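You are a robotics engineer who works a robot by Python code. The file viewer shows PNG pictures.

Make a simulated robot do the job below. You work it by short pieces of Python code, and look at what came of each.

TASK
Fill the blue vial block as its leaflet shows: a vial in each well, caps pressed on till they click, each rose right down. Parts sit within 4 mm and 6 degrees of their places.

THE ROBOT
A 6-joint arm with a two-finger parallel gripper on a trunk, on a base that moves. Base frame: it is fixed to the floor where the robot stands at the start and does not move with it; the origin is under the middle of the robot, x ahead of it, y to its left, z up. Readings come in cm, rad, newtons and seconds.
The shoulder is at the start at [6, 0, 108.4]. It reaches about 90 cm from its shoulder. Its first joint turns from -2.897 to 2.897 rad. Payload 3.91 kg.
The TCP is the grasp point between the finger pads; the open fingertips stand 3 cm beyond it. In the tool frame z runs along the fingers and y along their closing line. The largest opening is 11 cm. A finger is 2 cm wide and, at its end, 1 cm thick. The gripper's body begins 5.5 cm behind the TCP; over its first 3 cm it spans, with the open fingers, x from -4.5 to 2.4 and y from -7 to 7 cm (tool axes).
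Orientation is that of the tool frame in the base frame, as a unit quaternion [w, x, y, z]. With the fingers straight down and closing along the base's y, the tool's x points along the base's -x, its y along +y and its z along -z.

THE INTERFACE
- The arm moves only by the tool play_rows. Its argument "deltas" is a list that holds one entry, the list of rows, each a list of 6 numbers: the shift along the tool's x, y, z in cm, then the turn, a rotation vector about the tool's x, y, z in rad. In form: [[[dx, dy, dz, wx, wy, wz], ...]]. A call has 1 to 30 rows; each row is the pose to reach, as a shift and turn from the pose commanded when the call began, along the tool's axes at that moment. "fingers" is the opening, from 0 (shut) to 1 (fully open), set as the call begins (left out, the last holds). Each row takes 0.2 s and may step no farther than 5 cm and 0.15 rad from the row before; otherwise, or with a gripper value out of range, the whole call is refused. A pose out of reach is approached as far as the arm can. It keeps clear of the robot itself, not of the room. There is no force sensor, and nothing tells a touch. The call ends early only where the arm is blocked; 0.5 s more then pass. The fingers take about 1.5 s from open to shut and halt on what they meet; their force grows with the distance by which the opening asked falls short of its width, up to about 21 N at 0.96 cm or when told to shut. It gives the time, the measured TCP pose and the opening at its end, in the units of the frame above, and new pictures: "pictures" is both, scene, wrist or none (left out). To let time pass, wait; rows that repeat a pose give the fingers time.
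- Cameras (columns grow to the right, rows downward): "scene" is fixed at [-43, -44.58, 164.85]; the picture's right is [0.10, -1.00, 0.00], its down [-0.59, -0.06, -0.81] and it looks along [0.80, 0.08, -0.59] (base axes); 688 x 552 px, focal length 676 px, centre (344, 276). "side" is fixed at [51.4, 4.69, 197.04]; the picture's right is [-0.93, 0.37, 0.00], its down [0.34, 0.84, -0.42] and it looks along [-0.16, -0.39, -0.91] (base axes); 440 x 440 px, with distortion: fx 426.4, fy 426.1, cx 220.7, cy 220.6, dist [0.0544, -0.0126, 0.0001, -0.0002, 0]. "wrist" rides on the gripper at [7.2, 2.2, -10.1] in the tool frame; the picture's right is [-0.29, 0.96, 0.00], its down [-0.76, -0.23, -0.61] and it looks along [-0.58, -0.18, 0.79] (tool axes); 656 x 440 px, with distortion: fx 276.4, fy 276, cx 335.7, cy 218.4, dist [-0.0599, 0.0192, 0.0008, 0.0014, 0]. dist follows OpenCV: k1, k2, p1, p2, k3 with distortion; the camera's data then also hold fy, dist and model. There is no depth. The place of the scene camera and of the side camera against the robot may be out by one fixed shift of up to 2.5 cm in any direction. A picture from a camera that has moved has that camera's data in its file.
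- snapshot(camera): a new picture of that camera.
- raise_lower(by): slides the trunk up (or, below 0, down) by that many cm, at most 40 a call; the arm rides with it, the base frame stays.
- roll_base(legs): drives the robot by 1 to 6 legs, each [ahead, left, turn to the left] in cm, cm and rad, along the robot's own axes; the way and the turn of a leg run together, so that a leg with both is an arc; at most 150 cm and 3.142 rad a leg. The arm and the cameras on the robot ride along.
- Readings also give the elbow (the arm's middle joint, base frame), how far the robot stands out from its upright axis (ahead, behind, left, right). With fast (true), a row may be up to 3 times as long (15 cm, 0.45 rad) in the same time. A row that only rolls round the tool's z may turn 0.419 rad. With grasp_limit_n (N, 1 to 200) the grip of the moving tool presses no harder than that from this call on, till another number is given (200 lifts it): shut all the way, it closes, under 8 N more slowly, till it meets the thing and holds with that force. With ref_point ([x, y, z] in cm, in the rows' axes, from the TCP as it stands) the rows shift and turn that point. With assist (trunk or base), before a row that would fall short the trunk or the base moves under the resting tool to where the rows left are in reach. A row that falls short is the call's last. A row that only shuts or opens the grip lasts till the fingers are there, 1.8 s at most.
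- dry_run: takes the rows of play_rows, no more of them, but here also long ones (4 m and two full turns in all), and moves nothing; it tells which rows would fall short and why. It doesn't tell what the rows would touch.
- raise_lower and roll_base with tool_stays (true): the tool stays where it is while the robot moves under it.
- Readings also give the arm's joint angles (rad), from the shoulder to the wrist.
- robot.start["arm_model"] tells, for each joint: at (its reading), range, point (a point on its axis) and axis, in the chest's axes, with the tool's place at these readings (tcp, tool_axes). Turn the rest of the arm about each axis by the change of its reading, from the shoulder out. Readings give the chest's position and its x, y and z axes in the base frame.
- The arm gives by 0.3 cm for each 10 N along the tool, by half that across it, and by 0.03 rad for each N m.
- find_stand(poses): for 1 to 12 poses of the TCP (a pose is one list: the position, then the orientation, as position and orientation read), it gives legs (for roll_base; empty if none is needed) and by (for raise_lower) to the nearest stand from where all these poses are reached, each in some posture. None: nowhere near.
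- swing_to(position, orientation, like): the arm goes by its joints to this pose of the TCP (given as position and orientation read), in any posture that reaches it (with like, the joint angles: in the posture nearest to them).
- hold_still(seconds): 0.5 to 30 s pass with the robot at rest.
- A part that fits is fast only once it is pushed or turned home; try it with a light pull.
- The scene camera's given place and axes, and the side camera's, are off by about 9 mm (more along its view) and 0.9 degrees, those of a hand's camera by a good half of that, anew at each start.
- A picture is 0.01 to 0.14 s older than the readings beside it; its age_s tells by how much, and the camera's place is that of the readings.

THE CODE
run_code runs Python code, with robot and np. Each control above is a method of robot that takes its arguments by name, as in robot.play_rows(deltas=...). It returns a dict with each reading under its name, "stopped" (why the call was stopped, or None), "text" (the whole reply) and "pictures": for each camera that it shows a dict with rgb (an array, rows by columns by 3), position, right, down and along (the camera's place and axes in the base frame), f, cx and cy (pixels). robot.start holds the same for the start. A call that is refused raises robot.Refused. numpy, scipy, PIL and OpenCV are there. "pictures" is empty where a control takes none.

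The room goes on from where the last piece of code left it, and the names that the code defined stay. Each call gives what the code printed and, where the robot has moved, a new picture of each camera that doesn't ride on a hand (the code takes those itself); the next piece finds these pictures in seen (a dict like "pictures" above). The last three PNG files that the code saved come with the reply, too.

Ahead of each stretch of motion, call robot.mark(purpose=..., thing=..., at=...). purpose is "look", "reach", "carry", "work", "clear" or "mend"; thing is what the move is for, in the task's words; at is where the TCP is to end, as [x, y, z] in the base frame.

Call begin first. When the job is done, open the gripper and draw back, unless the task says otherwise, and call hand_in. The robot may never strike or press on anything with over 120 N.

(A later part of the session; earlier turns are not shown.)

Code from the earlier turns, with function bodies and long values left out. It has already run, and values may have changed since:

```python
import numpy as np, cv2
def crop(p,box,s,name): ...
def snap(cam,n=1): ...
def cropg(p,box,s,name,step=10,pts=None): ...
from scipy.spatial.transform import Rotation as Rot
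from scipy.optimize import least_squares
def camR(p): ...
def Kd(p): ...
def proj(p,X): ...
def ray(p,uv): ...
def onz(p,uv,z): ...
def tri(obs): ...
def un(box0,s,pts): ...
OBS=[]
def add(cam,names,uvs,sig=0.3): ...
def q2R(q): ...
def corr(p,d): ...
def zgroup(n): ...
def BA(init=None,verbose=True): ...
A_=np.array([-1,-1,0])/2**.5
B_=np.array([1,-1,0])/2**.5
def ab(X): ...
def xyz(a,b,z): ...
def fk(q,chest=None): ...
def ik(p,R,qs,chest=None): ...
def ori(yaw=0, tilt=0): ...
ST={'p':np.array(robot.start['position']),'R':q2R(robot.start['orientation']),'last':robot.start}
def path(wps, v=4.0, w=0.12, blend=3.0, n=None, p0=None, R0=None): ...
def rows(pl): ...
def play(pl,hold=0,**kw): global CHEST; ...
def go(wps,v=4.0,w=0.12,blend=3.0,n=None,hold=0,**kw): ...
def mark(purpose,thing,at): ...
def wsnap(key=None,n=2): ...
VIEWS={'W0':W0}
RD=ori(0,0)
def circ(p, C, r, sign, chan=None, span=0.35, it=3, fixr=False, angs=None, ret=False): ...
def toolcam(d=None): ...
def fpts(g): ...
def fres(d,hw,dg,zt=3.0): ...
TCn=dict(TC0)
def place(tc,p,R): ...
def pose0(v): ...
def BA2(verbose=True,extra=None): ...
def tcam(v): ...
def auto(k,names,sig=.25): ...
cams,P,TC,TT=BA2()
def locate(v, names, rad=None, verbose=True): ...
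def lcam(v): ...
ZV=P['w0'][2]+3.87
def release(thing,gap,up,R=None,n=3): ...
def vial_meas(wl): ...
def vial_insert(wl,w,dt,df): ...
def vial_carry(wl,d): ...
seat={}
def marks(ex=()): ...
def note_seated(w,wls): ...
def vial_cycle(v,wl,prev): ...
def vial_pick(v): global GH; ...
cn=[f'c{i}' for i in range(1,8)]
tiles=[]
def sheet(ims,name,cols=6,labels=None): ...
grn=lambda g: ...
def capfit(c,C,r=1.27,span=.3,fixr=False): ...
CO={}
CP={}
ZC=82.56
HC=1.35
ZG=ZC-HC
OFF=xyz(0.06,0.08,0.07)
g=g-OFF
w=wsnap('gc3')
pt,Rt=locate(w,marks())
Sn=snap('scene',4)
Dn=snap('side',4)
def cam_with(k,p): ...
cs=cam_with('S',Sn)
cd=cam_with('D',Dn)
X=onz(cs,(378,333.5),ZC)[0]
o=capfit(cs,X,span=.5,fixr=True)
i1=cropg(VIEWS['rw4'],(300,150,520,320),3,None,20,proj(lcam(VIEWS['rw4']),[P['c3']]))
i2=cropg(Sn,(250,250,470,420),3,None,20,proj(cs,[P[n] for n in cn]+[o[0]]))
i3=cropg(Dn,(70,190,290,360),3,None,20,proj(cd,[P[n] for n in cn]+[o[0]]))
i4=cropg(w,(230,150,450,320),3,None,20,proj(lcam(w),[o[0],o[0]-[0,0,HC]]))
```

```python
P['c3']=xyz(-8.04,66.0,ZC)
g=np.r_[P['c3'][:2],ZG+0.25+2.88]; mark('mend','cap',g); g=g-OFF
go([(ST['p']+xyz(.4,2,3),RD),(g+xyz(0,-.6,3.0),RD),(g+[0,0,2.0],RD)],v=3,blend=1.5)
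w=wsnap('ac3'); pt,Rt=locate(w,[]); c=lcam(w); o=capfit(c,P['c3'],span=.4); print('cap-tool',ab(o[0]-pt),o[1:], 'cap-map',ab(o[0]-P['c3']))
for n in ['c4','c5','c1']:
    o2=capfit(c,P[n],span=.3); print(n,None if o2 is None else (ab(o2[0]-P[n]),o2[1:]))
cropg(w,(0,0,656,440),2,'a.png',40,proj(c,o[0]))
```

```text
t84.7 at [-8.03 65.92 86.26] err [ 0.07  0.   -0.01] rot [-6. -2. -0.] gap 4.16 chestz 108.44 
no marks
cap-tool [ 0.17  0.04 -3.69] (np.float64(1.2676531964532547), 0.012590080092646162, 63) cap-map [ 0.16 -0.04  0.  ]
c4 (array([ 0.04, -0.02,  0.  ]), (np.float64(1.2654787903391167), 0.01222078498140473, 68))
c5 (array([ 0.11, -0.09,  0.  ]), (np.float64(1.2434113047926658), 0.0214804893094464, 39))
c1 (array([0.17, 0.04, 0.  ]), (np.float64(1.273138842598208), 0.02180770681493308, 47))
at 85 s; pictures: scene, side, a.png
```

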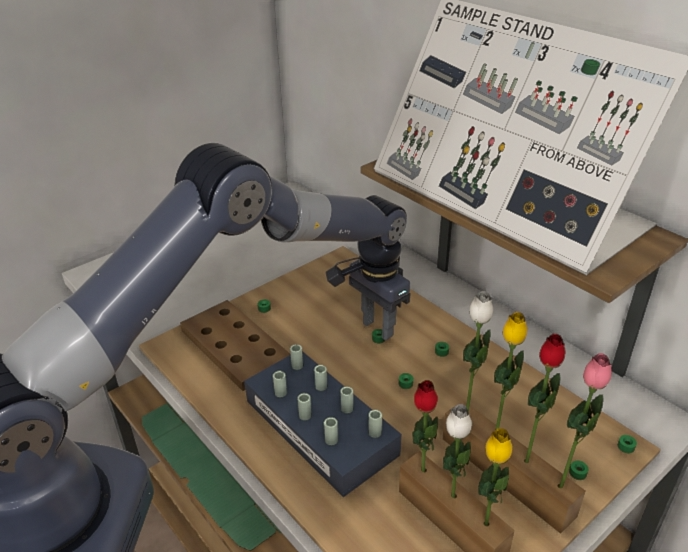

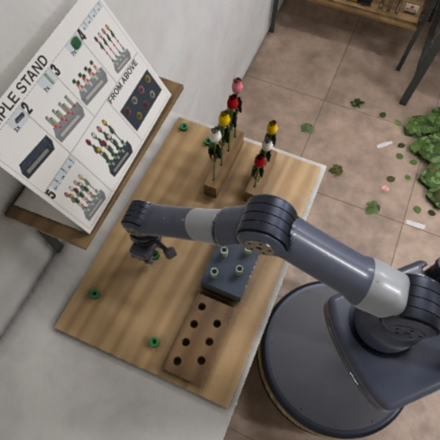

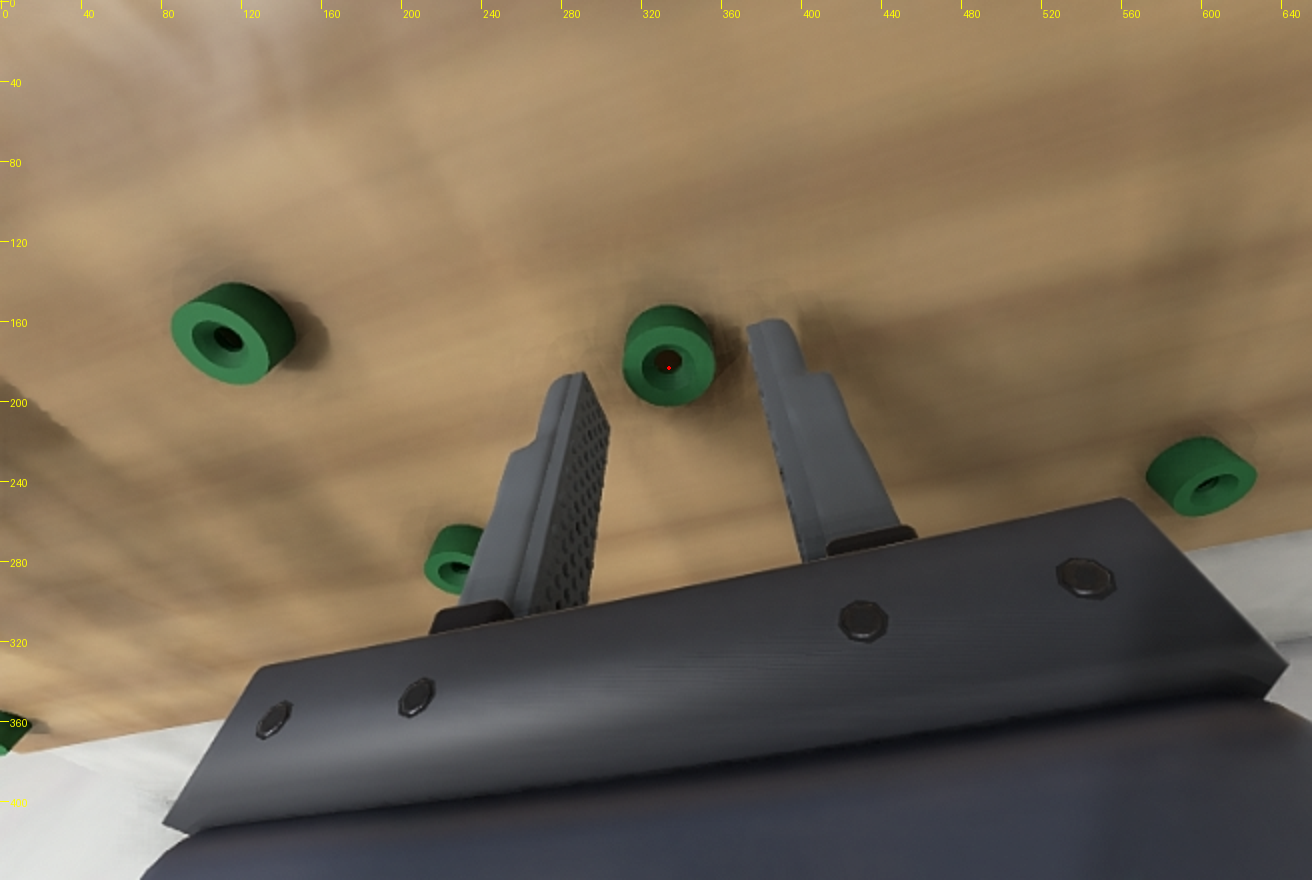

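```python
go([(ST['p']+xyz(.14,.02,-2.0),RD)],n=3)
w=wsnap('gc3b'); pt,Rt=locate(w,[]); c=lcam(w); o=capfit(c,P['c3'],span=.4); print('cap-tool',ab(o[0]-pt),o[1:])
assert o[3]>50 and np.linalg.norm((o[0]-pt)[:2])<.3
r=play([(ST['p'],ST['R'])],fingers=0,grasp_limit_n=200)
w=wsnap('hc3'); pt,Rt=locate(w,[]); c=lcam(w); o=capfit(c,o[0],span=.2,fixr=True); print('held cap-tool',ab(o[0]-pt),o[1:])
CT=Rt.T@(o[0]-pt); print(CT)
i1=cropg(w,(280,140,400,260),5,None,10,proj(c,o[0]))
assert 2.2<r['finger_gap']<2.7
def cap_carry(wl,R,via=[]):
    V=P['vs'+wl[1]]; t=V+[0,0,HC+0.8]-R@CT-OFF; mark('carry','cap',V+[0,0,.45]-R@CT); p=ST['p'].copy()
    go(via+[(t+xyz(0,5,1.6),R),(t+[0,0,1.2],R),(t,R)],v=3.2,blend=1.6)
cap_carry('w0',RD,[(ST['p']+xyz(0,-.5,3),RD)])
w=wsnap('pc0'); pt,Rt=locate(w,marks(['vs0'])); c=lcam(w); o=capfit(c,pt+Rt@CT,span=.2,fixr=True); print('cap-vial',ab(o[0]-P['vs0']),o[1:],Rt.T@(o[0]-pt))
i2=cropg(w,(280,140,400,260),5,None,10,proj(c,[o[0],P['vs0']]))
sheet([i1,i2],'a.png'); cropg(w,(0,0,656,440),2,'b.png',40)
```

```text
t85.7 at [-7.93 65.92 84.23] err [ 0.03 -0.02 -0.04] rot [-3. -3. -0.] gap 4.16 chestz 108.43 
no marks
cap-tool [-0.03 -0.02 -1.71] (np.float64(1.2729006044791333), 0.0063462341590628905, 58)
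t86.5 at [-7.93 65.85 84.24] err [ 0.03 -0.09 -0.03] rot [-6. -2. -0.] gap 2.48 chestz 108.43 
no marks
held cap-tool [ 0.03  0.05 -1.71] (1.27, 0.020109836972547014, 57)
[-0.05 -0.03  1.71]
t89.1 at [-8.05 47.44 93.91] err [0.11 0.1  0.12] rot [ 1. -2. -0.] gap 2.5 chestz 108.43 
marks 6 rms px 0.09 true-cmd [0.14 0.05 0.15] [-0.7 -2.9  0.9]
cap-vial [ 0.08 -0.04  2.23] (1.27, 0.02534916354608071, 50) [-0.05 -0.02  1.71]
at 89 s; pictures: scene, side, a.png, b.png
```

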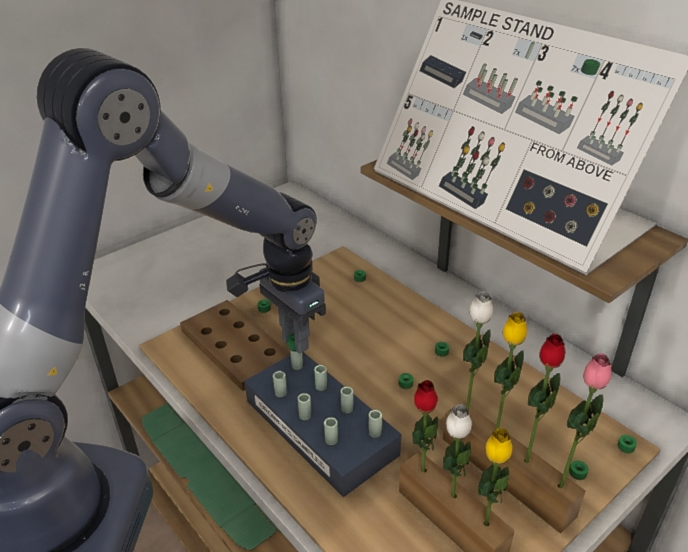

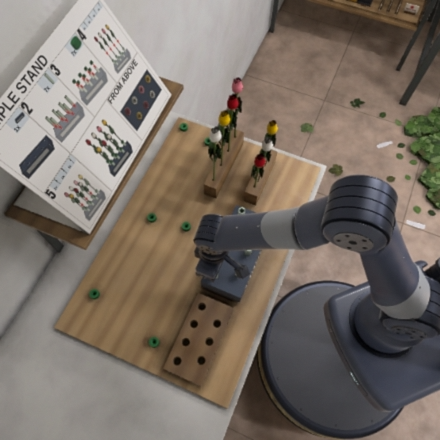

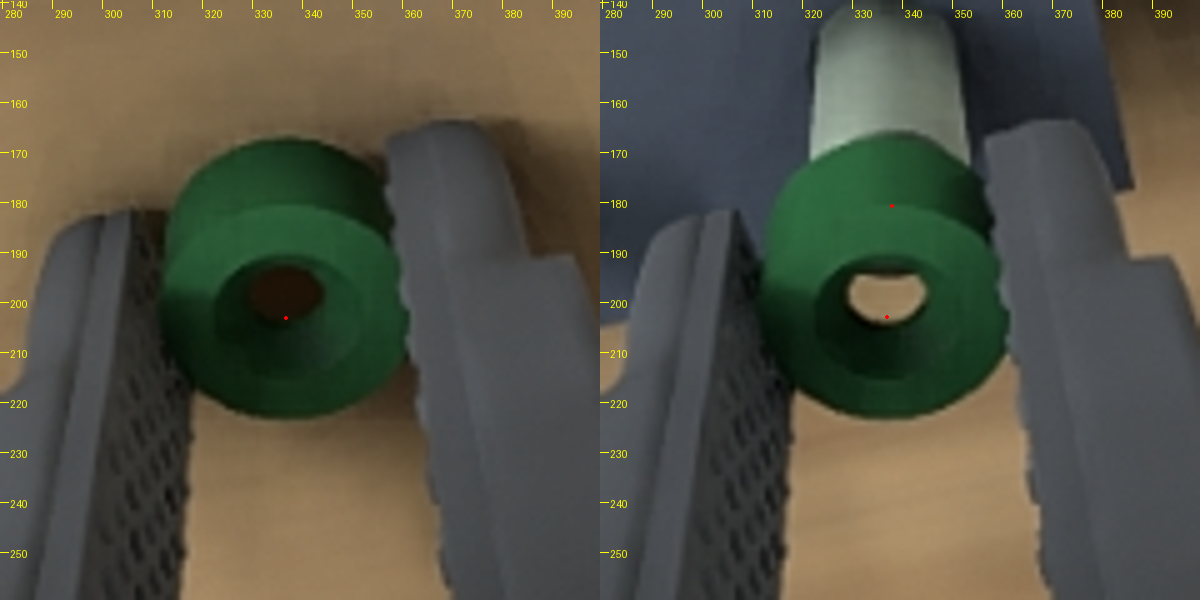

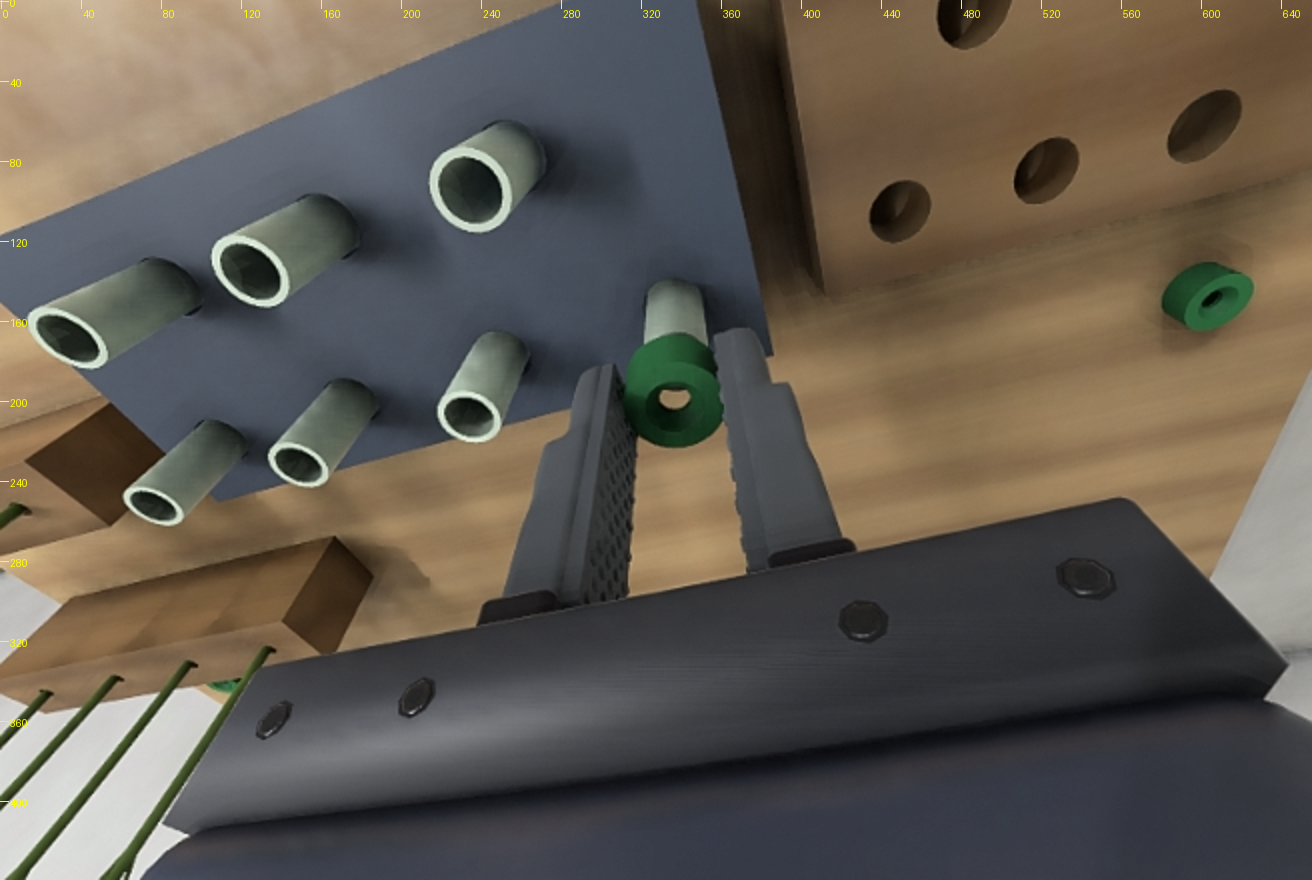

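```python
def cap_state(wl,key=None,verbose=False):
    w=wsnap(key); pt,Rt=locate(w,marks(['vs'+wl[1]]),verbose=verbose); c=lcam(w); o=capfit(c,pt+Rt@CT,span=.2,fixr=True)
    print('  cap(from tool)-vial',ab(pt+Rt@CT-P['vs'+wl[1]]),'give',ab(pt-ST['p']-OFF),'seen shift',ab(o[0]-pt-Rt@CT),o[3])
    return w
p=ST['p']+xyz(-.02,.02,0)
go([(p-[0,0,1.4],RD)],n=3); w1=cap_state('w0')
mark('work','cap',p-[0,0,1.8])
go([(p-[0,0,2.05],RD)],n=2); w2=cap_state('w0')
sheet([cropg(x,(280,130,400,250),5,None,10) for x in (w1,w2)],'a.png')
```

```text
t90.1 at [-8.03 47.32 92.6 ] err [ 0.15 -0.04  0.21] rot [-1. -3. -0.] gap 2.5 chestz 108.43 
  cap(from tool)-vial [0.05 0.01 0.85] give [ 0.07 -0.01  0.1 ] seen shift [-0.   -0.01 -0.  ] 51
t90.7 at [-8.07 47.31 92.22] err [ 0.11 -0.05  0.48] rot [ 1. -2. -0.] gap 2.5 chestz 108.39 
  cap(from tool)-vial [ 0.04 -0.    0.51] give [ 0.06 -0.02  0.41] seen shift [-0.   -0.01 -0.  ] 49
at 91 s; pictures: scene, side, a.png
```

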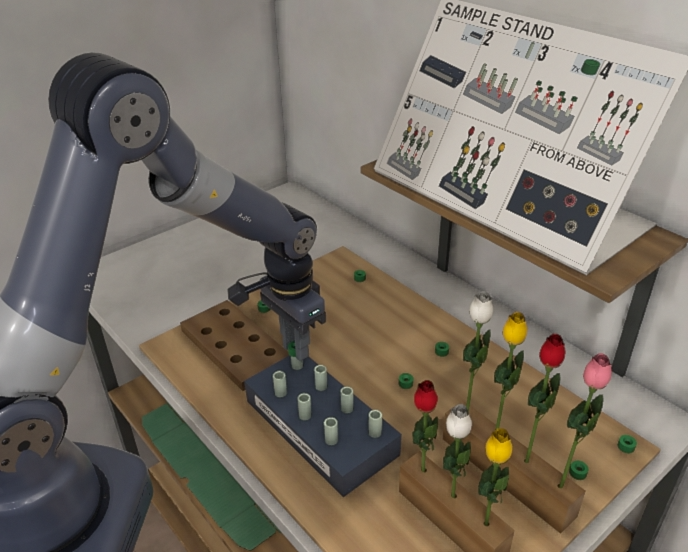

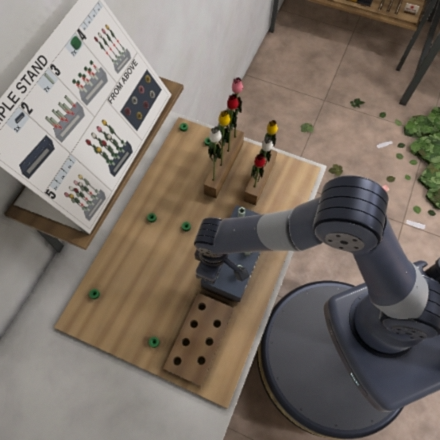

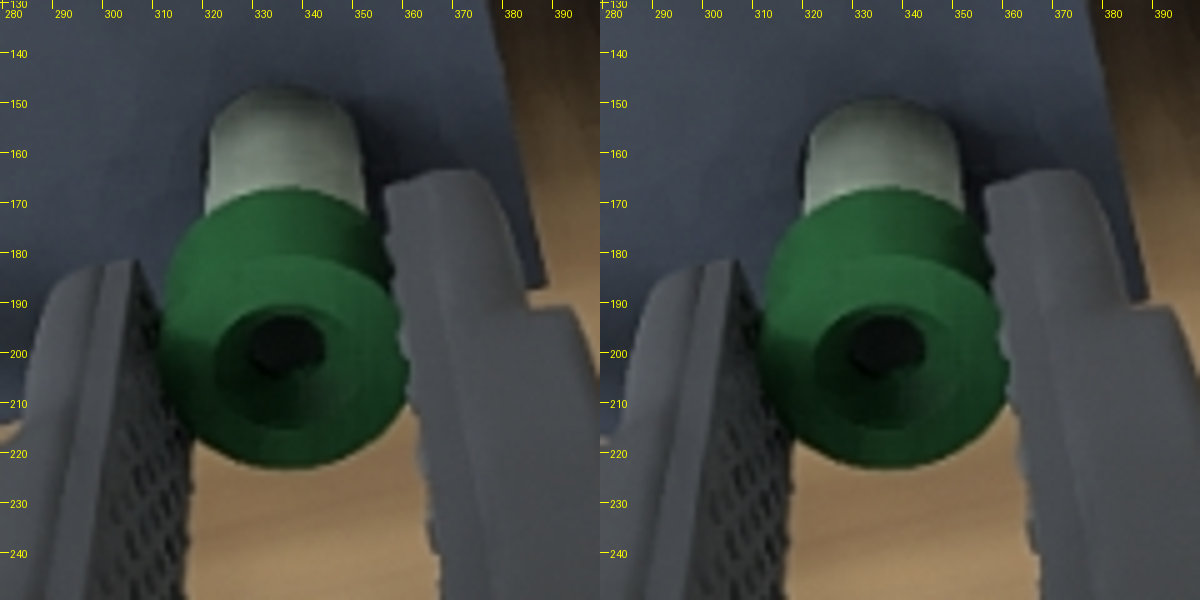

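```python
go([(p-[0,0,2.55],RD)],n=2); w1=cap_state('w0')
cropg(w1,(280,130,400,250),5,'a.png',10)
```

```text
t91.5 at [-8.22 47.48 92.26] err [-0.04  0.12  1.02] rot [ 4. -0. -0.] gap 2.54 chestz 108.39 
  cap(from tool)-vial [0.01 0.08 0.41] give [0.03 0.05 0.81] seen shift [0.01 0.05 0.  ] 51
at 92 s; pictures: scene, side, a.png
```

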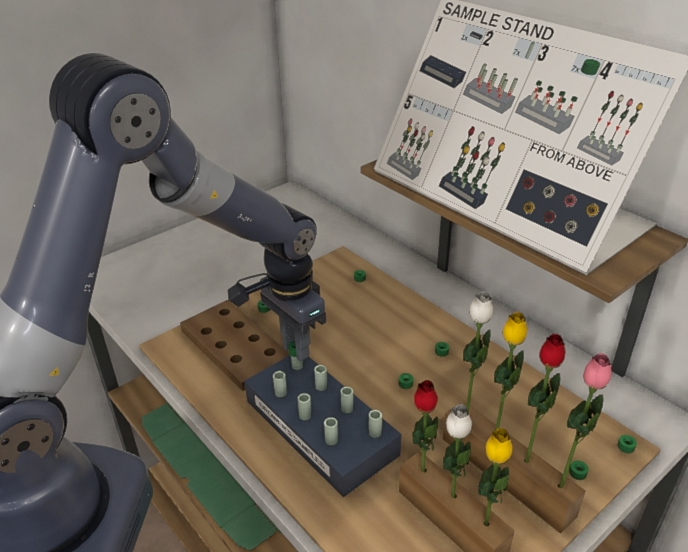

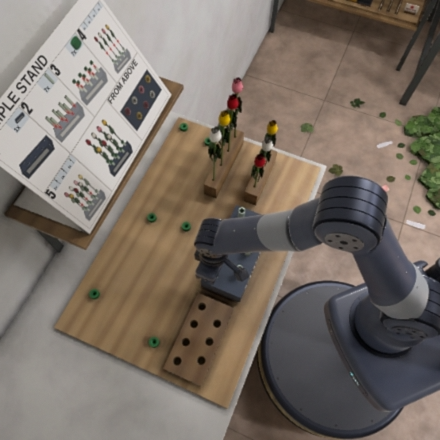

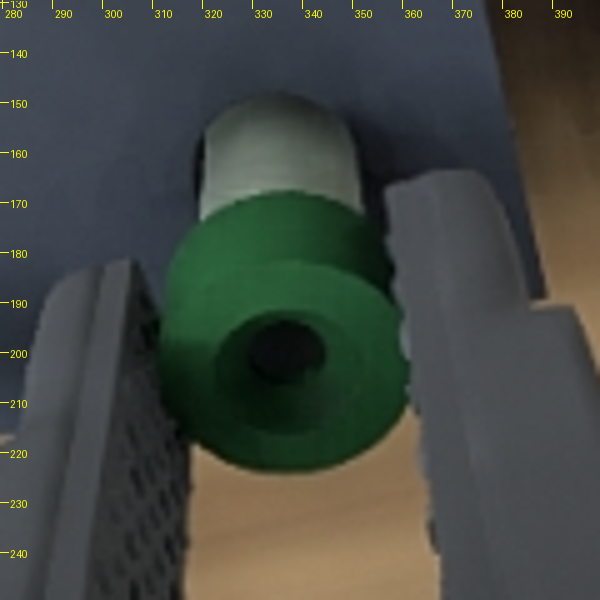

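```python
mark('work','cap',p-[0,0,1.3])
go([(p-[0,0,1.35],RD)],n=3); w1=cap_state('w0'); S1=snap('scene',4)
ims=[cropg(w1,(280,130,400,250),5,None,10),cropg(S1,(270,320,320,370),12,None,10)]
if w1['T'][0][2]-ST['p'][2]-OFF[2]>-0.2:
    go([(p-[0,0,0.5],RD)],n=2); w2=cap_state('w0'); S2=snap('scene',4)
    ims+=[cropg(w2,(280,130,400,250),5,None,10),cropg(S2,(270,320,320,370),12,None,10)]
sheet(ims,'a.png',2)
```

```text
t92.4 at [-8.16 47.48 92.48] err [0.02 0.12 0.04] rot [-3. -3.  1.] gap 2.49 chestz 108.36 
  cap(from tool)-vial [-0.02  0.05  0.84] give [-0.01  0.04  0.04] seen shift [0.02 0.07 0.  ] 46
t93.4 at [-7.98 47.39 93.43] err [0.2  0.03 0.14] rot [-1.  2. -0.] gap 2.49 chestz 108.37 
  cap(from tool)-vial [ 0.04 -0.01  1.74] give [ 0.06 -0.02  0.09] seen shift [ 0.03  0.08 -0.  ] 46
at 93 s; pictures: scene, side, a.png
```

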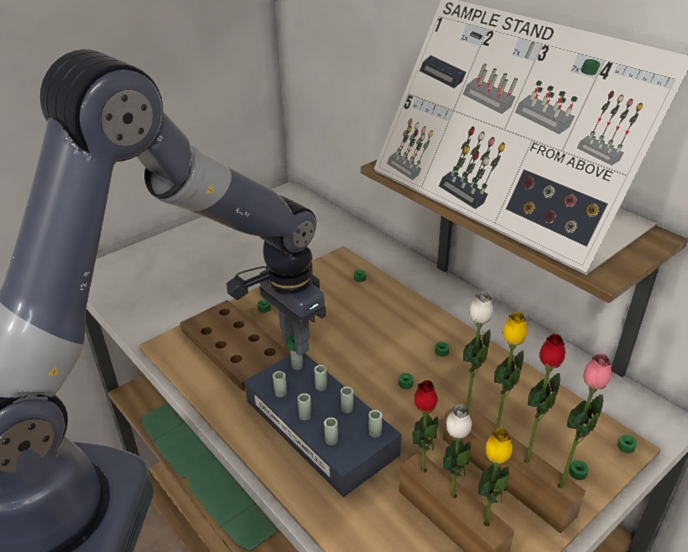

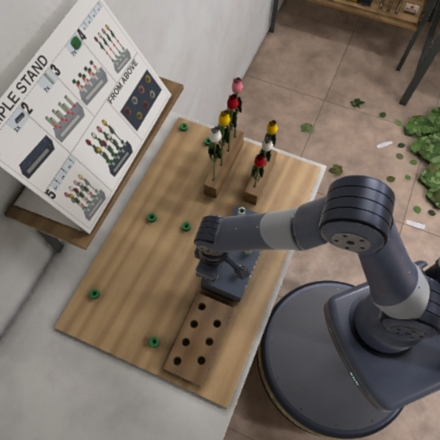

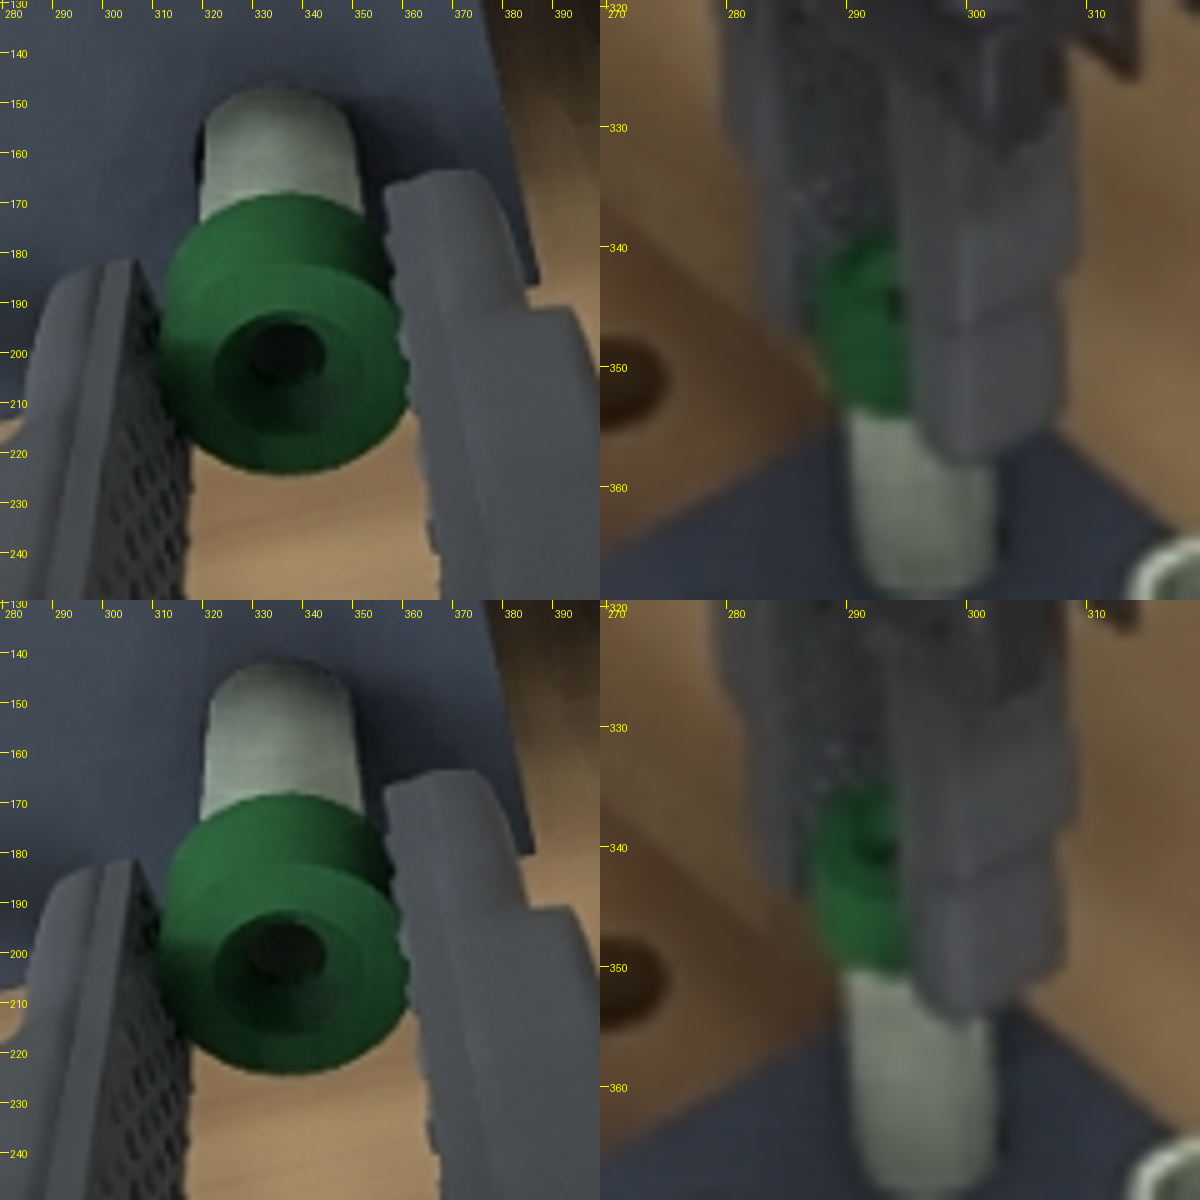

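```python
go([(p-[0,0,1.95],RD)],n=3); cap_state('w0')
capped=set()
def marks(ex=()): return [n for n in ['vs'+k[1] for k in sorted(seat) if k not in capped]+['cs'+k[1] for k in sorted(capped) if 'cs'+k[1] in P] if n not in ex]
def locate(v,names,verbose=True):
    p0,R0=pose0(v); c=tcam(v); X=[];U=[];SG=[]
    for n in names:
        u=proj(c,P[n])[0]
        if not(15<u[0]<640 and 12<u[1]<425) or (P[n]-c['position'])@c['along']<2: continue
        if n[0]=='c':
            o=capfit(c,P[n],span=.28); good=o is not None and o[3]>46 and abs(o[1]-1.27)<.045 and o[2]<.027; sg=.35
        else:
            r0=1.02 if n[0]=='w' else .74; o=circ(c,P[n],r0,+1,span=.3 if n[0]=='w' else .22); good=o is not None and o[3]>52 and abs(o[1]-r0)<.045; sg=.2
        if good and np.linalg.norm(o[0]-P[n])<.6: X.append(P[n]); U.append(proj(c,o[0])[0]); SG.append(sg)
    def T(x): return p0+x[:3],Rot.from_rotvec(x[3:]).as_matrix()@R0
    if not X:
        if verbose: print('no marks')
        v['T']=(p0,R0); return v['T']
    SG=np.array(SG)[:,None]
    s=least_squares(lambda x:np.r_[((proj(place(TC,*T(x)),X)-U)/SG).ravel(),x[:3]/.09,x[3:]/.002],np.zeros(6),loss='soft_l1',f_scale=2)
    v['T']=T(s.x)
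    if verbose: print('marks',len(X),'chi %.2f'%(np.sqrt(np.mean(s.fun[:-6]**2))),'true-cmd',ab(v['T'][0]-v['cp']),(ab(Rot.from_matrix(v['T'][1]@v['cR'].T).as_rotvec())*1000).round(1))
    return v['T']
ZS=ZV+0.47
def cap_release(wl,up=np.array([0,0,3.2])):
    release('cap',4.2,up); capped.add(wl)
    w=wsnap('rc'+wl[1]); locate(w,marks()); o=capfit(lcam(w),np.r_[P['vs'+wl[1]][:2],ZS],span=.25)
    print(' cap on',wl,ab(o[0]-P[wl]),o[1:]); P['cs'+wl[1]]=o[0]; return w
def find_caps(names):
    Sn=snap('scene',3); cs=cam_with('S',Sn); g=Sn['rgb'].astype(int)
    for n in names:
        u=proj(cs,P[n]-[0,0,.6])[0].round().astype(int); t=g[u[1]-4:u[1]+5,u[0]-4:u[0]+5]; print(' ',n,'green share %.2f'%((t[...,1]-t[...,0]>8).mean()))
w=cap_release('w0'); find_caps(['c1','c2','c4','c5','c6','c7'])
g=np.r_[P['c2'][:2],ZG+0.25+2.88]; mark('reach','cap',g); g=g-OFF
go([(ST['p']+xyz(-8,3,0),RD),(g+xyz(1,0,6),RD),(g+[0,0,2.2],RD)],v=3.8,blend=2.5)
w2=wsnap('ac2'); pt,Rt=locate(w2,[]); c=lcam(w2); o=capfit(c,P['c2'],span=.4); print('cap-tool',ab(o[0]-pt),o[1:], 'cap-map',ab(o[0]-P['c2']))
sheet([cropg(x,(0,0,656,440),1,None,40) for x in (w,w2)],'a.png')
```

```text
t94.3 at [-8.17 47.31 92.1 ] err [ 0.01 -0.05  0.26] rot [ 0.  0. -0.] gap 2.49 chestz 108.39 
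  cap(from tool)-vial [ 0.02 -0.03  0.43] give [ 0.03 -0.05  0.23] seen shift [ 0.02  0.08 -0.  ] 46
t96.6 at [-8.22 47.35 95.16] err [-0.04 -0.    0.12] rot [ 2. -4. -0.] gap 4.19 chestz 108.37 
marks 6 chi 0.29 true-cmd [0.02 0.03 0.17] [ 1.3 -4.4  0.8]
 cap on w0 [ 0.03 -0.05  4.34] (np.float64(1.2812647680123277), 0.016974303905143758, 57)
  c1 green share 1.00
  c2 green share 1.00
  c4 green share 1.00
  c5 green share 1.00
  c6 green share 0.96
  c7 green share 1.00
t98.8 at [-29.59  55.22  86.7 ] err [-0.04  0.02  0.23] rot [ 2. -4. -0.] gap 4.19 chestz 108.41 
no marks
cap-tool [-0.04  0.11 -4.1 ] (np.float64(1.2661754626889352), 0.009609104497913735, 60) cap-map [-0.1   0.02  0.  ]
at 99 s; pictures: scene, side, a.png
```

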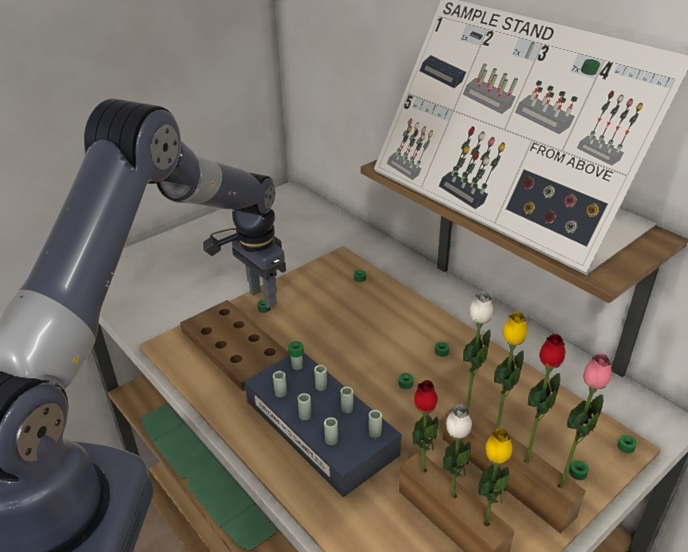

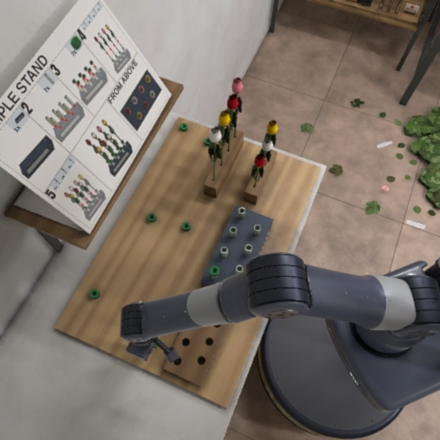

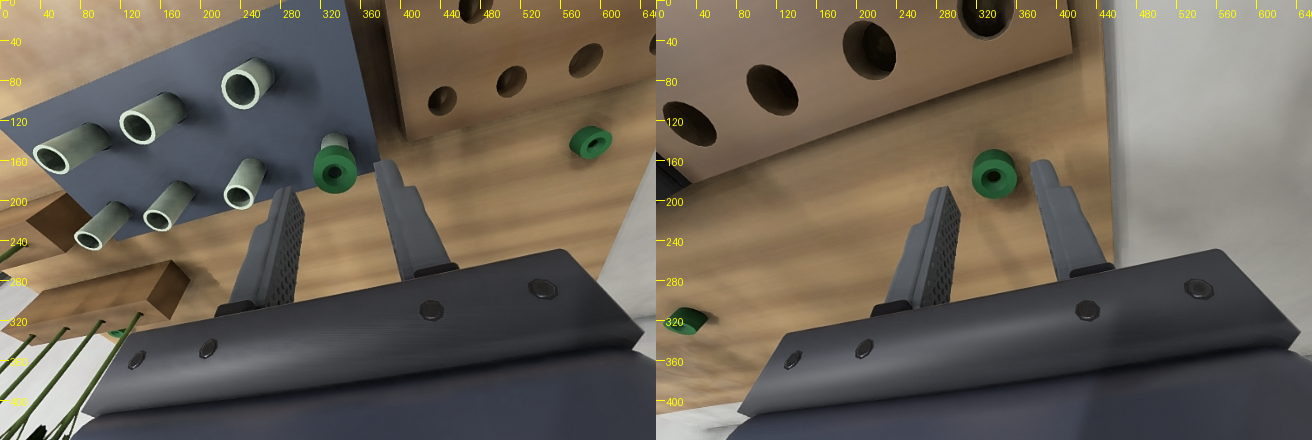

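```python
def cap_grip(n,C,g,R):
    global CT
    go([(g,R)],n=3)
    w=wsnap('g'+n); pt,Rt=locate(w,[],False); c=lcam(w); o=capfit(c,C,span=.4); print(' cap-tool',Rt.T@(o[0]-pt),o[1:])
    assert o[3]>45 and abs(o[1]-1.27)<.06 and abs((Rt.T@(o[0]-pt))[1])<.35
    CT0=Rt.T@(o[0]-pt)
    r=play([(ST['p'],ST['R'])],fingers=0,grasp_limit_n=200); assert 2.3<r['finger_gap']<2.7
    w=wsnap('h'+n); pt,Rt=locate(w,[],False); c=lcam(w); o=capfit(c,pt+Rt@(CT0*[1,0,1]),span=.22,fixr=True)
    CT=Rt.T@(o[0]-pt); print(' held',CT,o[1:]); return cropg(w,(280,130,400,250),3,None,10,proj(c,o[0]))
def cap_carry(wl,R,via):
    V=P['vs'+wl[1]]; t=V+[0,0,HC+0.7]-R@CT-OFF; mark('carry','cap',V+[0,0,.45]-R@CT)
    go([(t+x[0],x[1]) if len(x)==3 else x for x in via]+[(t+[0,0,1.5],R),(t,R)],v=3.4,blend=1.6)
    w=wsnap('pc'+wl[1]); pt,Rt=locate(w,marks(['vs'+wl[1]])); c=lcam(w); o=capfit(c,pt+Rt@CT,span=.22,fixr=True)
    d=o[0]-V; print(' cap-vial',ab(d),o[1:],'in tool',Rt.T@(o[0]-pt))
    return w,d,o[3]
def cap_press(wl,w,d,R,gain=.6):
    e=w['T'][0]-w['cp']-OFF; cor=-(d-gain*e); cor[2]=0; print(' corr',ab(cor)); assert np.linalg.norm(cor)<.3
    h=d[2]-e[2]; p=ST['p']+cor; at=lambda x:(p-[0,0,h-x],R)
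    play([at(1.65),at(1.35),at(1.0),at(0.6)]); w0=cap_state(wl)
    ims=[cropg(w,(280,130,400,250),3,None,10),cropg(w0,(280,130,400,250),3,None,10)]
    if (w0['T'][0]-ST['p']-OFF)[2]>.3: sheet(ims,'a.png'); raise RuntimeError('cap does not go on')
    mark('work','cap',at(.45)[0]); play([at(.2),at(-.2),at(-.42)]); w1=cap_state(wl)
    go([at(1.75)],n=3); w2=cap_state(wl)
    return at,ims+[cropg(x,(280,130,400,250),3,None,10) for x in (w1,w2)]
g=np.r_[o[0][:2],ZG+0.22+2.88]-OFF
i0=cap_grip('c2',o[0],g,RD)
w,d,nn=cap_carry('w4',RD,[(ST['p']+xyz(.5,0,5),RD),(xyz(-9,5,2.0),RD,0)])
assert nn>38
at,ims=cap_press('w4',w,d,RD); sheet([i0]+ims,'a.png',3)
```

```text
t99.7 at [-29.61  55.27  84.35] err [0.04 0.06 0.11] rot [ 2. -4. -0.] gap 4.19 chestz 108.4 
 cap-tool [-0.03 -0.12  1.78] (np.float64(1.281702680673824), 0.008047592510611032, 66)
t100.5 at [-29.48  55.19  84.2 ] err [ 0.17 -0.02 -0.04] rot [-0. -4. -0.] gap 2.33 chestz 108.4 
 held [-0.06 -0.02  1.78] (1.27, 0.016244460754444783, 51)
t103.9 at [-4.94 41.42 93.73] err [-0.06 -0.13 -0.02] rot [ 2. -4. -0.] gap 2.33 chestz 108.36 
marks 4 chi 0.29 true-cmd [-0.01 -0.02  0.05] [ 0.8 -4.6  0.8]
 cap-vial [-0.06 -0.1   2.03] (1.27, 0.020509170349948726, 41) in tool [-0.06 -0.02  1.78]
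 corr [0.02 0.04 0.  ]
t104.9 at [-4.74 41.73 92.29] err [ 0.11  0.13 -0.01] rot [-0. -4. -0.] gap 2.33 chestz 108.37 
  cap(from tool)-vial [0.06 0.09 0.66] give [0.03 0.05 0.06] seen shift [ 0.01 -0.    0.  ] 40
t105.8 at [-4.72 41.65 92.29] err [0.14 0.05 1.01] rot [ 3. -3. -0.] gap 2.34 chestz 108.35 
  cap(from tool)-vial [0.02 0.02 0.13] give [-0.01 -0.03  0.55] seen shift [ 0.02  0.02 -0.  ] 41
t106.6 at [-4.74 41.63 93.59] err [0.12 0.04 0.14] rot [ 3. -3. -0.] gap 2.33 chestz 108.32 
  cap(from tool)-vial [0.05 0.04 1.8 ] give [ 0.03 -0.01  0.05] seen shift [0.01 0.02 0.  ] 38
at 107 s; pictures: scene, side, a.png
```

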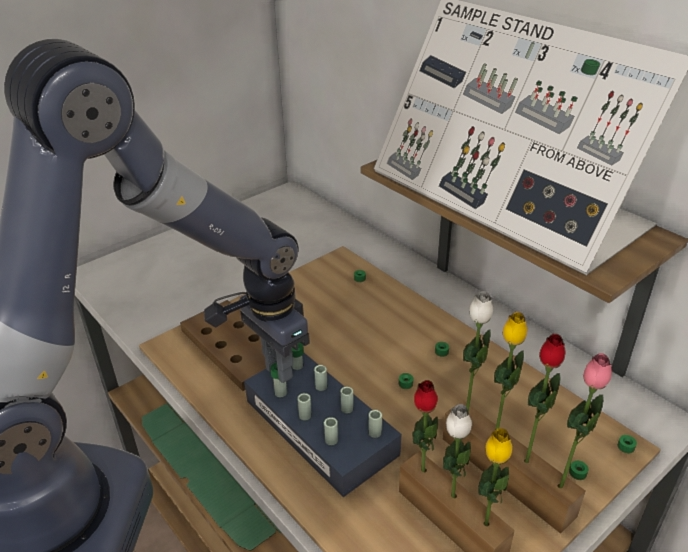

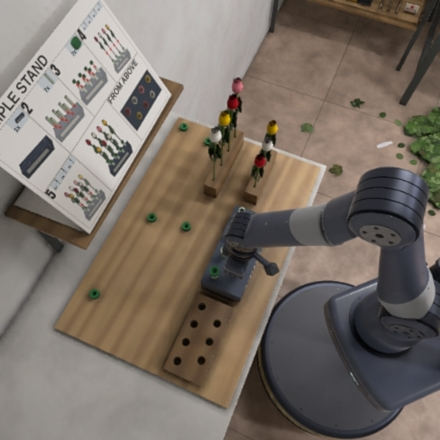

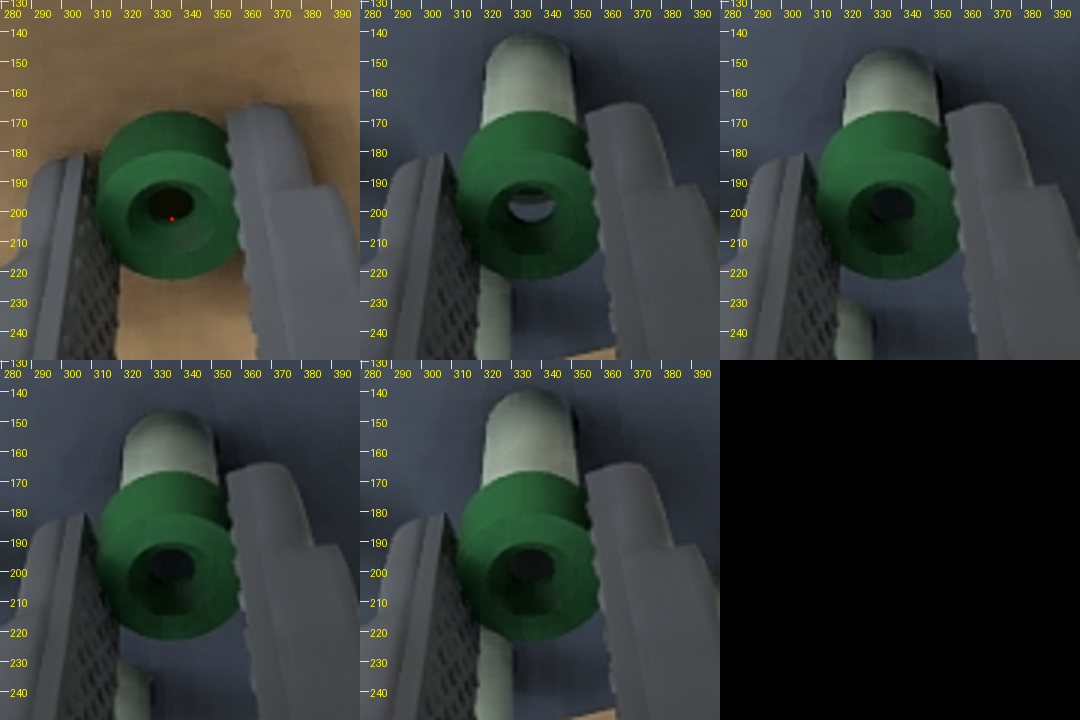

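```python
def pose0(v):
    Rc=Rot.from_matrix(camR(v).T@camR(TCn)).as_matrix(); pc=v['position']-Rc@TCn['position']
    R=Rot.from_matrix(np.array([Rc,v['R']])).mean().as_matrix()
    m=(pc+v['p'])/2
    return ((2*m+v['cp']+OFF)/3 if np.linalg.norm(m-v['cp']-OFF)<.25 else m),R
def cap_reach(n,R,via,g,back=np.array([0,0,2.2])):
    mark('reach','cap',g); g=g-OFF
    go(via+[(g+back,R)],v=3.8,blend=2.5)
    w=wsnap('a'+n); pt,Rt=locate(w,[],False); c=lcam(w); o=capfit(c,P[n],span=.45); print(' cap-map',ab(o[0]-P[n]),o[1:])
    cropg(w,(0,0,656,440),1.5,'b.png',40,proj(c,o[0]))
    assert o[3]>45 and abs(o[1]-1.27)<.06 and o[2]<.025
    return o[0],g+o[0]-P[n]
go([at(0.28)],n=3); cap_release('w4'); find_caps(['c1','c4','c5','c6','c7'])
g=np.r_[P['c4'][:2],ZG+0.22+2.88]
C,g=cap_reach('c4',RD,[(xyz(0,53,95),RD),(g+xyz(0,-1,7),RD)],g)
i0=cap_grip('c4',C,g,RD)
w,d,nn=cap_carry('w3',RD,[(ST['p']+xyz(0,-.5,4),RD),(xyz(-3,5,2.0),RD,0)])
assert nn>36
at,ims=cap_press('w3',w,d,RD); sheet([i0]+ims,'a.png',3)
```

```text
t107.5 at [-4.89 41.65 92.26] err [-0.03  0.05  0.28] rot [ 4. -5.  1.] gap 2.33 chestz 108.35 
t109.2 at [-4.75 41.71 95.42] err [0.11 0.11 0.24] rot [-2. -1. -0.] gap 4.21 chestz 108.33 
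marks 4 chi 0.32 true-cmd [0.04 0.1  0.13] [-1.4 -2.8  1.3]
 cap on w4 [ 0.08 -0.03  4.34] (np.float64(1.2866132716779397), 0.013471262449506407, 59)
  c1 green share 1.00
  c4 green share 1.00
  c5 green share 1.00
  c6 green share 0.96
  c7 green share 1.00
t112.1 at [ 3.57 61.54 86.54] err [-0.    0.03  0.1 ] rot [-2. -1. -0.] gap 4.21 chestz 108.24 
 cap-map [ 0.04 -0.07  0.  ] (np.float64(1.2666051585165399), 0.010661235208326804, 62)
t113.2 at [ 3.83 61.62 84.39] err [0.21 0.18 0.15] rot [-2. -1. -0.] gap 4.21 chestz 108.24 
 cap-tool [-0.09  0.09  1.84] (np.float64(1.275655602179642), 0.00796402947695562, 61)
t114.3 at [ 3.8  61.66 84.39] err [0.19 0.21 0.15] rot [-6. -2.  1.] gap 2.42 chestz 108.24 
 held [-0.19 -0.03  1.84] (1.27, 0.018228523761005266, 47)
t116.5 at [11.31 47.16 93.9 ] err [ 0.21 -0.04  0.09] rot [-2. -1.  1.] gap 2.42 chestz 108.24 
marks 3 chi 0.36 true-cmd [ 0.18 -0.01  0.16] [-0.7 -0.5  2.2]
 cap-vial [ 0.13 -0.09  2.14] (1.27, 0.019481576875539353, 41) in tool [-0.19 -0.04  1.84]
 corr [-0.06  0.04  0.  ]
t117.5 at [11.27 47.33 92.46] err [0.23 0.1  0.1 ] rot [-2. -1.  1.] gap 2.42 chestz 108.24 
  cap(from tool)-vial [0.   0.07 0.68] give [0.06 0.03 0.08] seen shift [ 0.01 -0.   -0.  ] 41
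t118.6 at [11.   47.32 91.99] err [-0.04  0.08  0.65] rot [ 4. -5. -0.] gap 2.4 chestz 108.33 
  cap(from tool)-vial [-0.09  0.11  0.14] give [-0.04  0.06  0.56] seen shift [ 0.09  0.31 -0.  ] 38
t120.4 at [11.14 47.3  93.53] err [0.09 0.06 0.02] rot [2. 1. 1.] gap 2.34 chestz 108.32 
  cap(from tool)-vial [-0.05  0.08  1.83] give [0.01 0.04 0.08] seen shift [ 0.09  0.29 -0.  ] 36
at 120 s; pictures: scene, side, b.png, a.png
```

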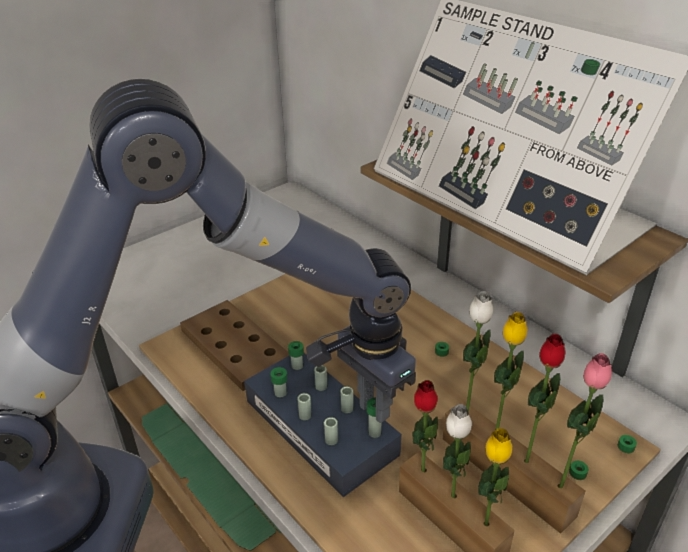

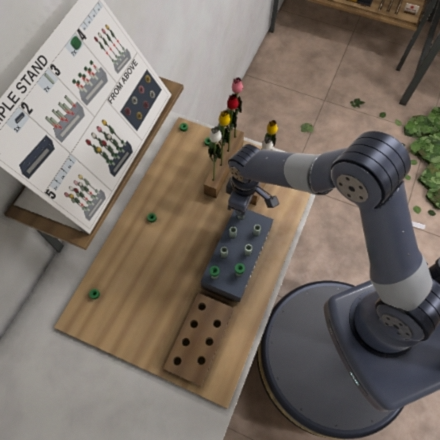

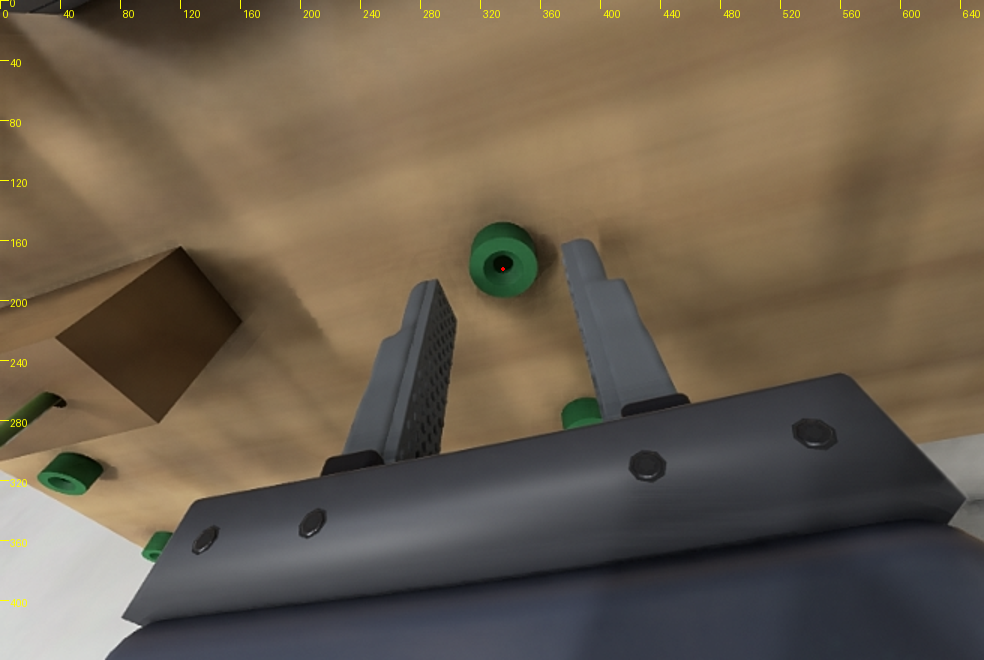

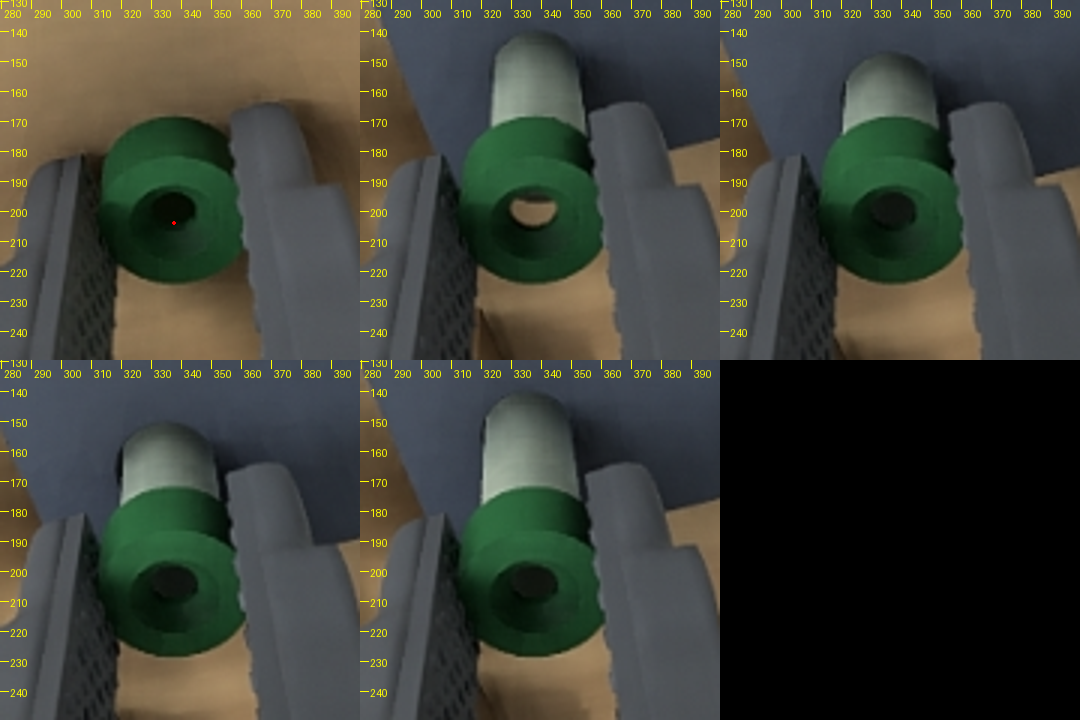

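```python
go([at(-0.12)],n=3); cap_state('w3'); cap_release('w3',np.array([0,0,3.6])); find_caps(['c1','c5','c6','c7'])
def cap_pose(C,yaw,tilt,s=0.6,low=0.22):
    R=ori(yaw,tilt); t=np.radians(tilt); h=-R[:,0]*[1,1,0]; h/=np.linalg.norm(h)
    T=np.r_[C[:2],ZG+low+.95*np.sin(t)]+h*(.95*np.cos(t)-s)
    return T-2.88*R[:,2],R
g,R5=cap_pose(P['c5'],0,22)
via=[(xyz(8,55,95),ori(0,3)),(g+xyz(.5,-3,6),R5)]
pl=path(via+[(g+xyz(0,-.6,2.2),R5),(g,R5)]); print(robot.dry_run(deltas=[rows(pl)])['text'])
C,g=cap_reach('c5',R5,via,g,xyz(0,-.6,2.3))
```

```text
t121.4 at [11.13 47.25 91.87] err [0.09 0.01 0.23] rot [ 3. -1.  1.] gap 2.34 chestz 108.34 
  cap(from tool)-vial [-0.07  0.11  0.12] give [-0.02  0.07  0.24] seen shift [0.08 0.3  0.  ] 35
t123.0 at [11.25 47.24 95.21] err [ 0.21  0.01 -0.03] rot [ 3. -1.  1.] gap 4.23 chestz 108.32 
marks 3 chi 0.32 true-cmd [0.06 0.11 0.04] [ 2.4 -2.   2.1]
 cap on w3 [-0.    0.01  4.34] (np.float64(1.2849912800761416), 0.014100363676450175, 58)
  c1 green share 0.00
  c5 green share 1.00
  c6 green share 0.96
  c7 green share 1.00
every row is in reach
t126.0 at [ 2.18 70.74 86.82] err [0.05 0.08 0.13] rot [ 0.  2. -0.] gap 4.23 chestz 108.32 
 cap-map [0.05 0.15 0.  ] (np.float64(1.2901100171251216), 0.013682287216142876, 47)
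at 126 s; pictures: scene, side, b.png
```

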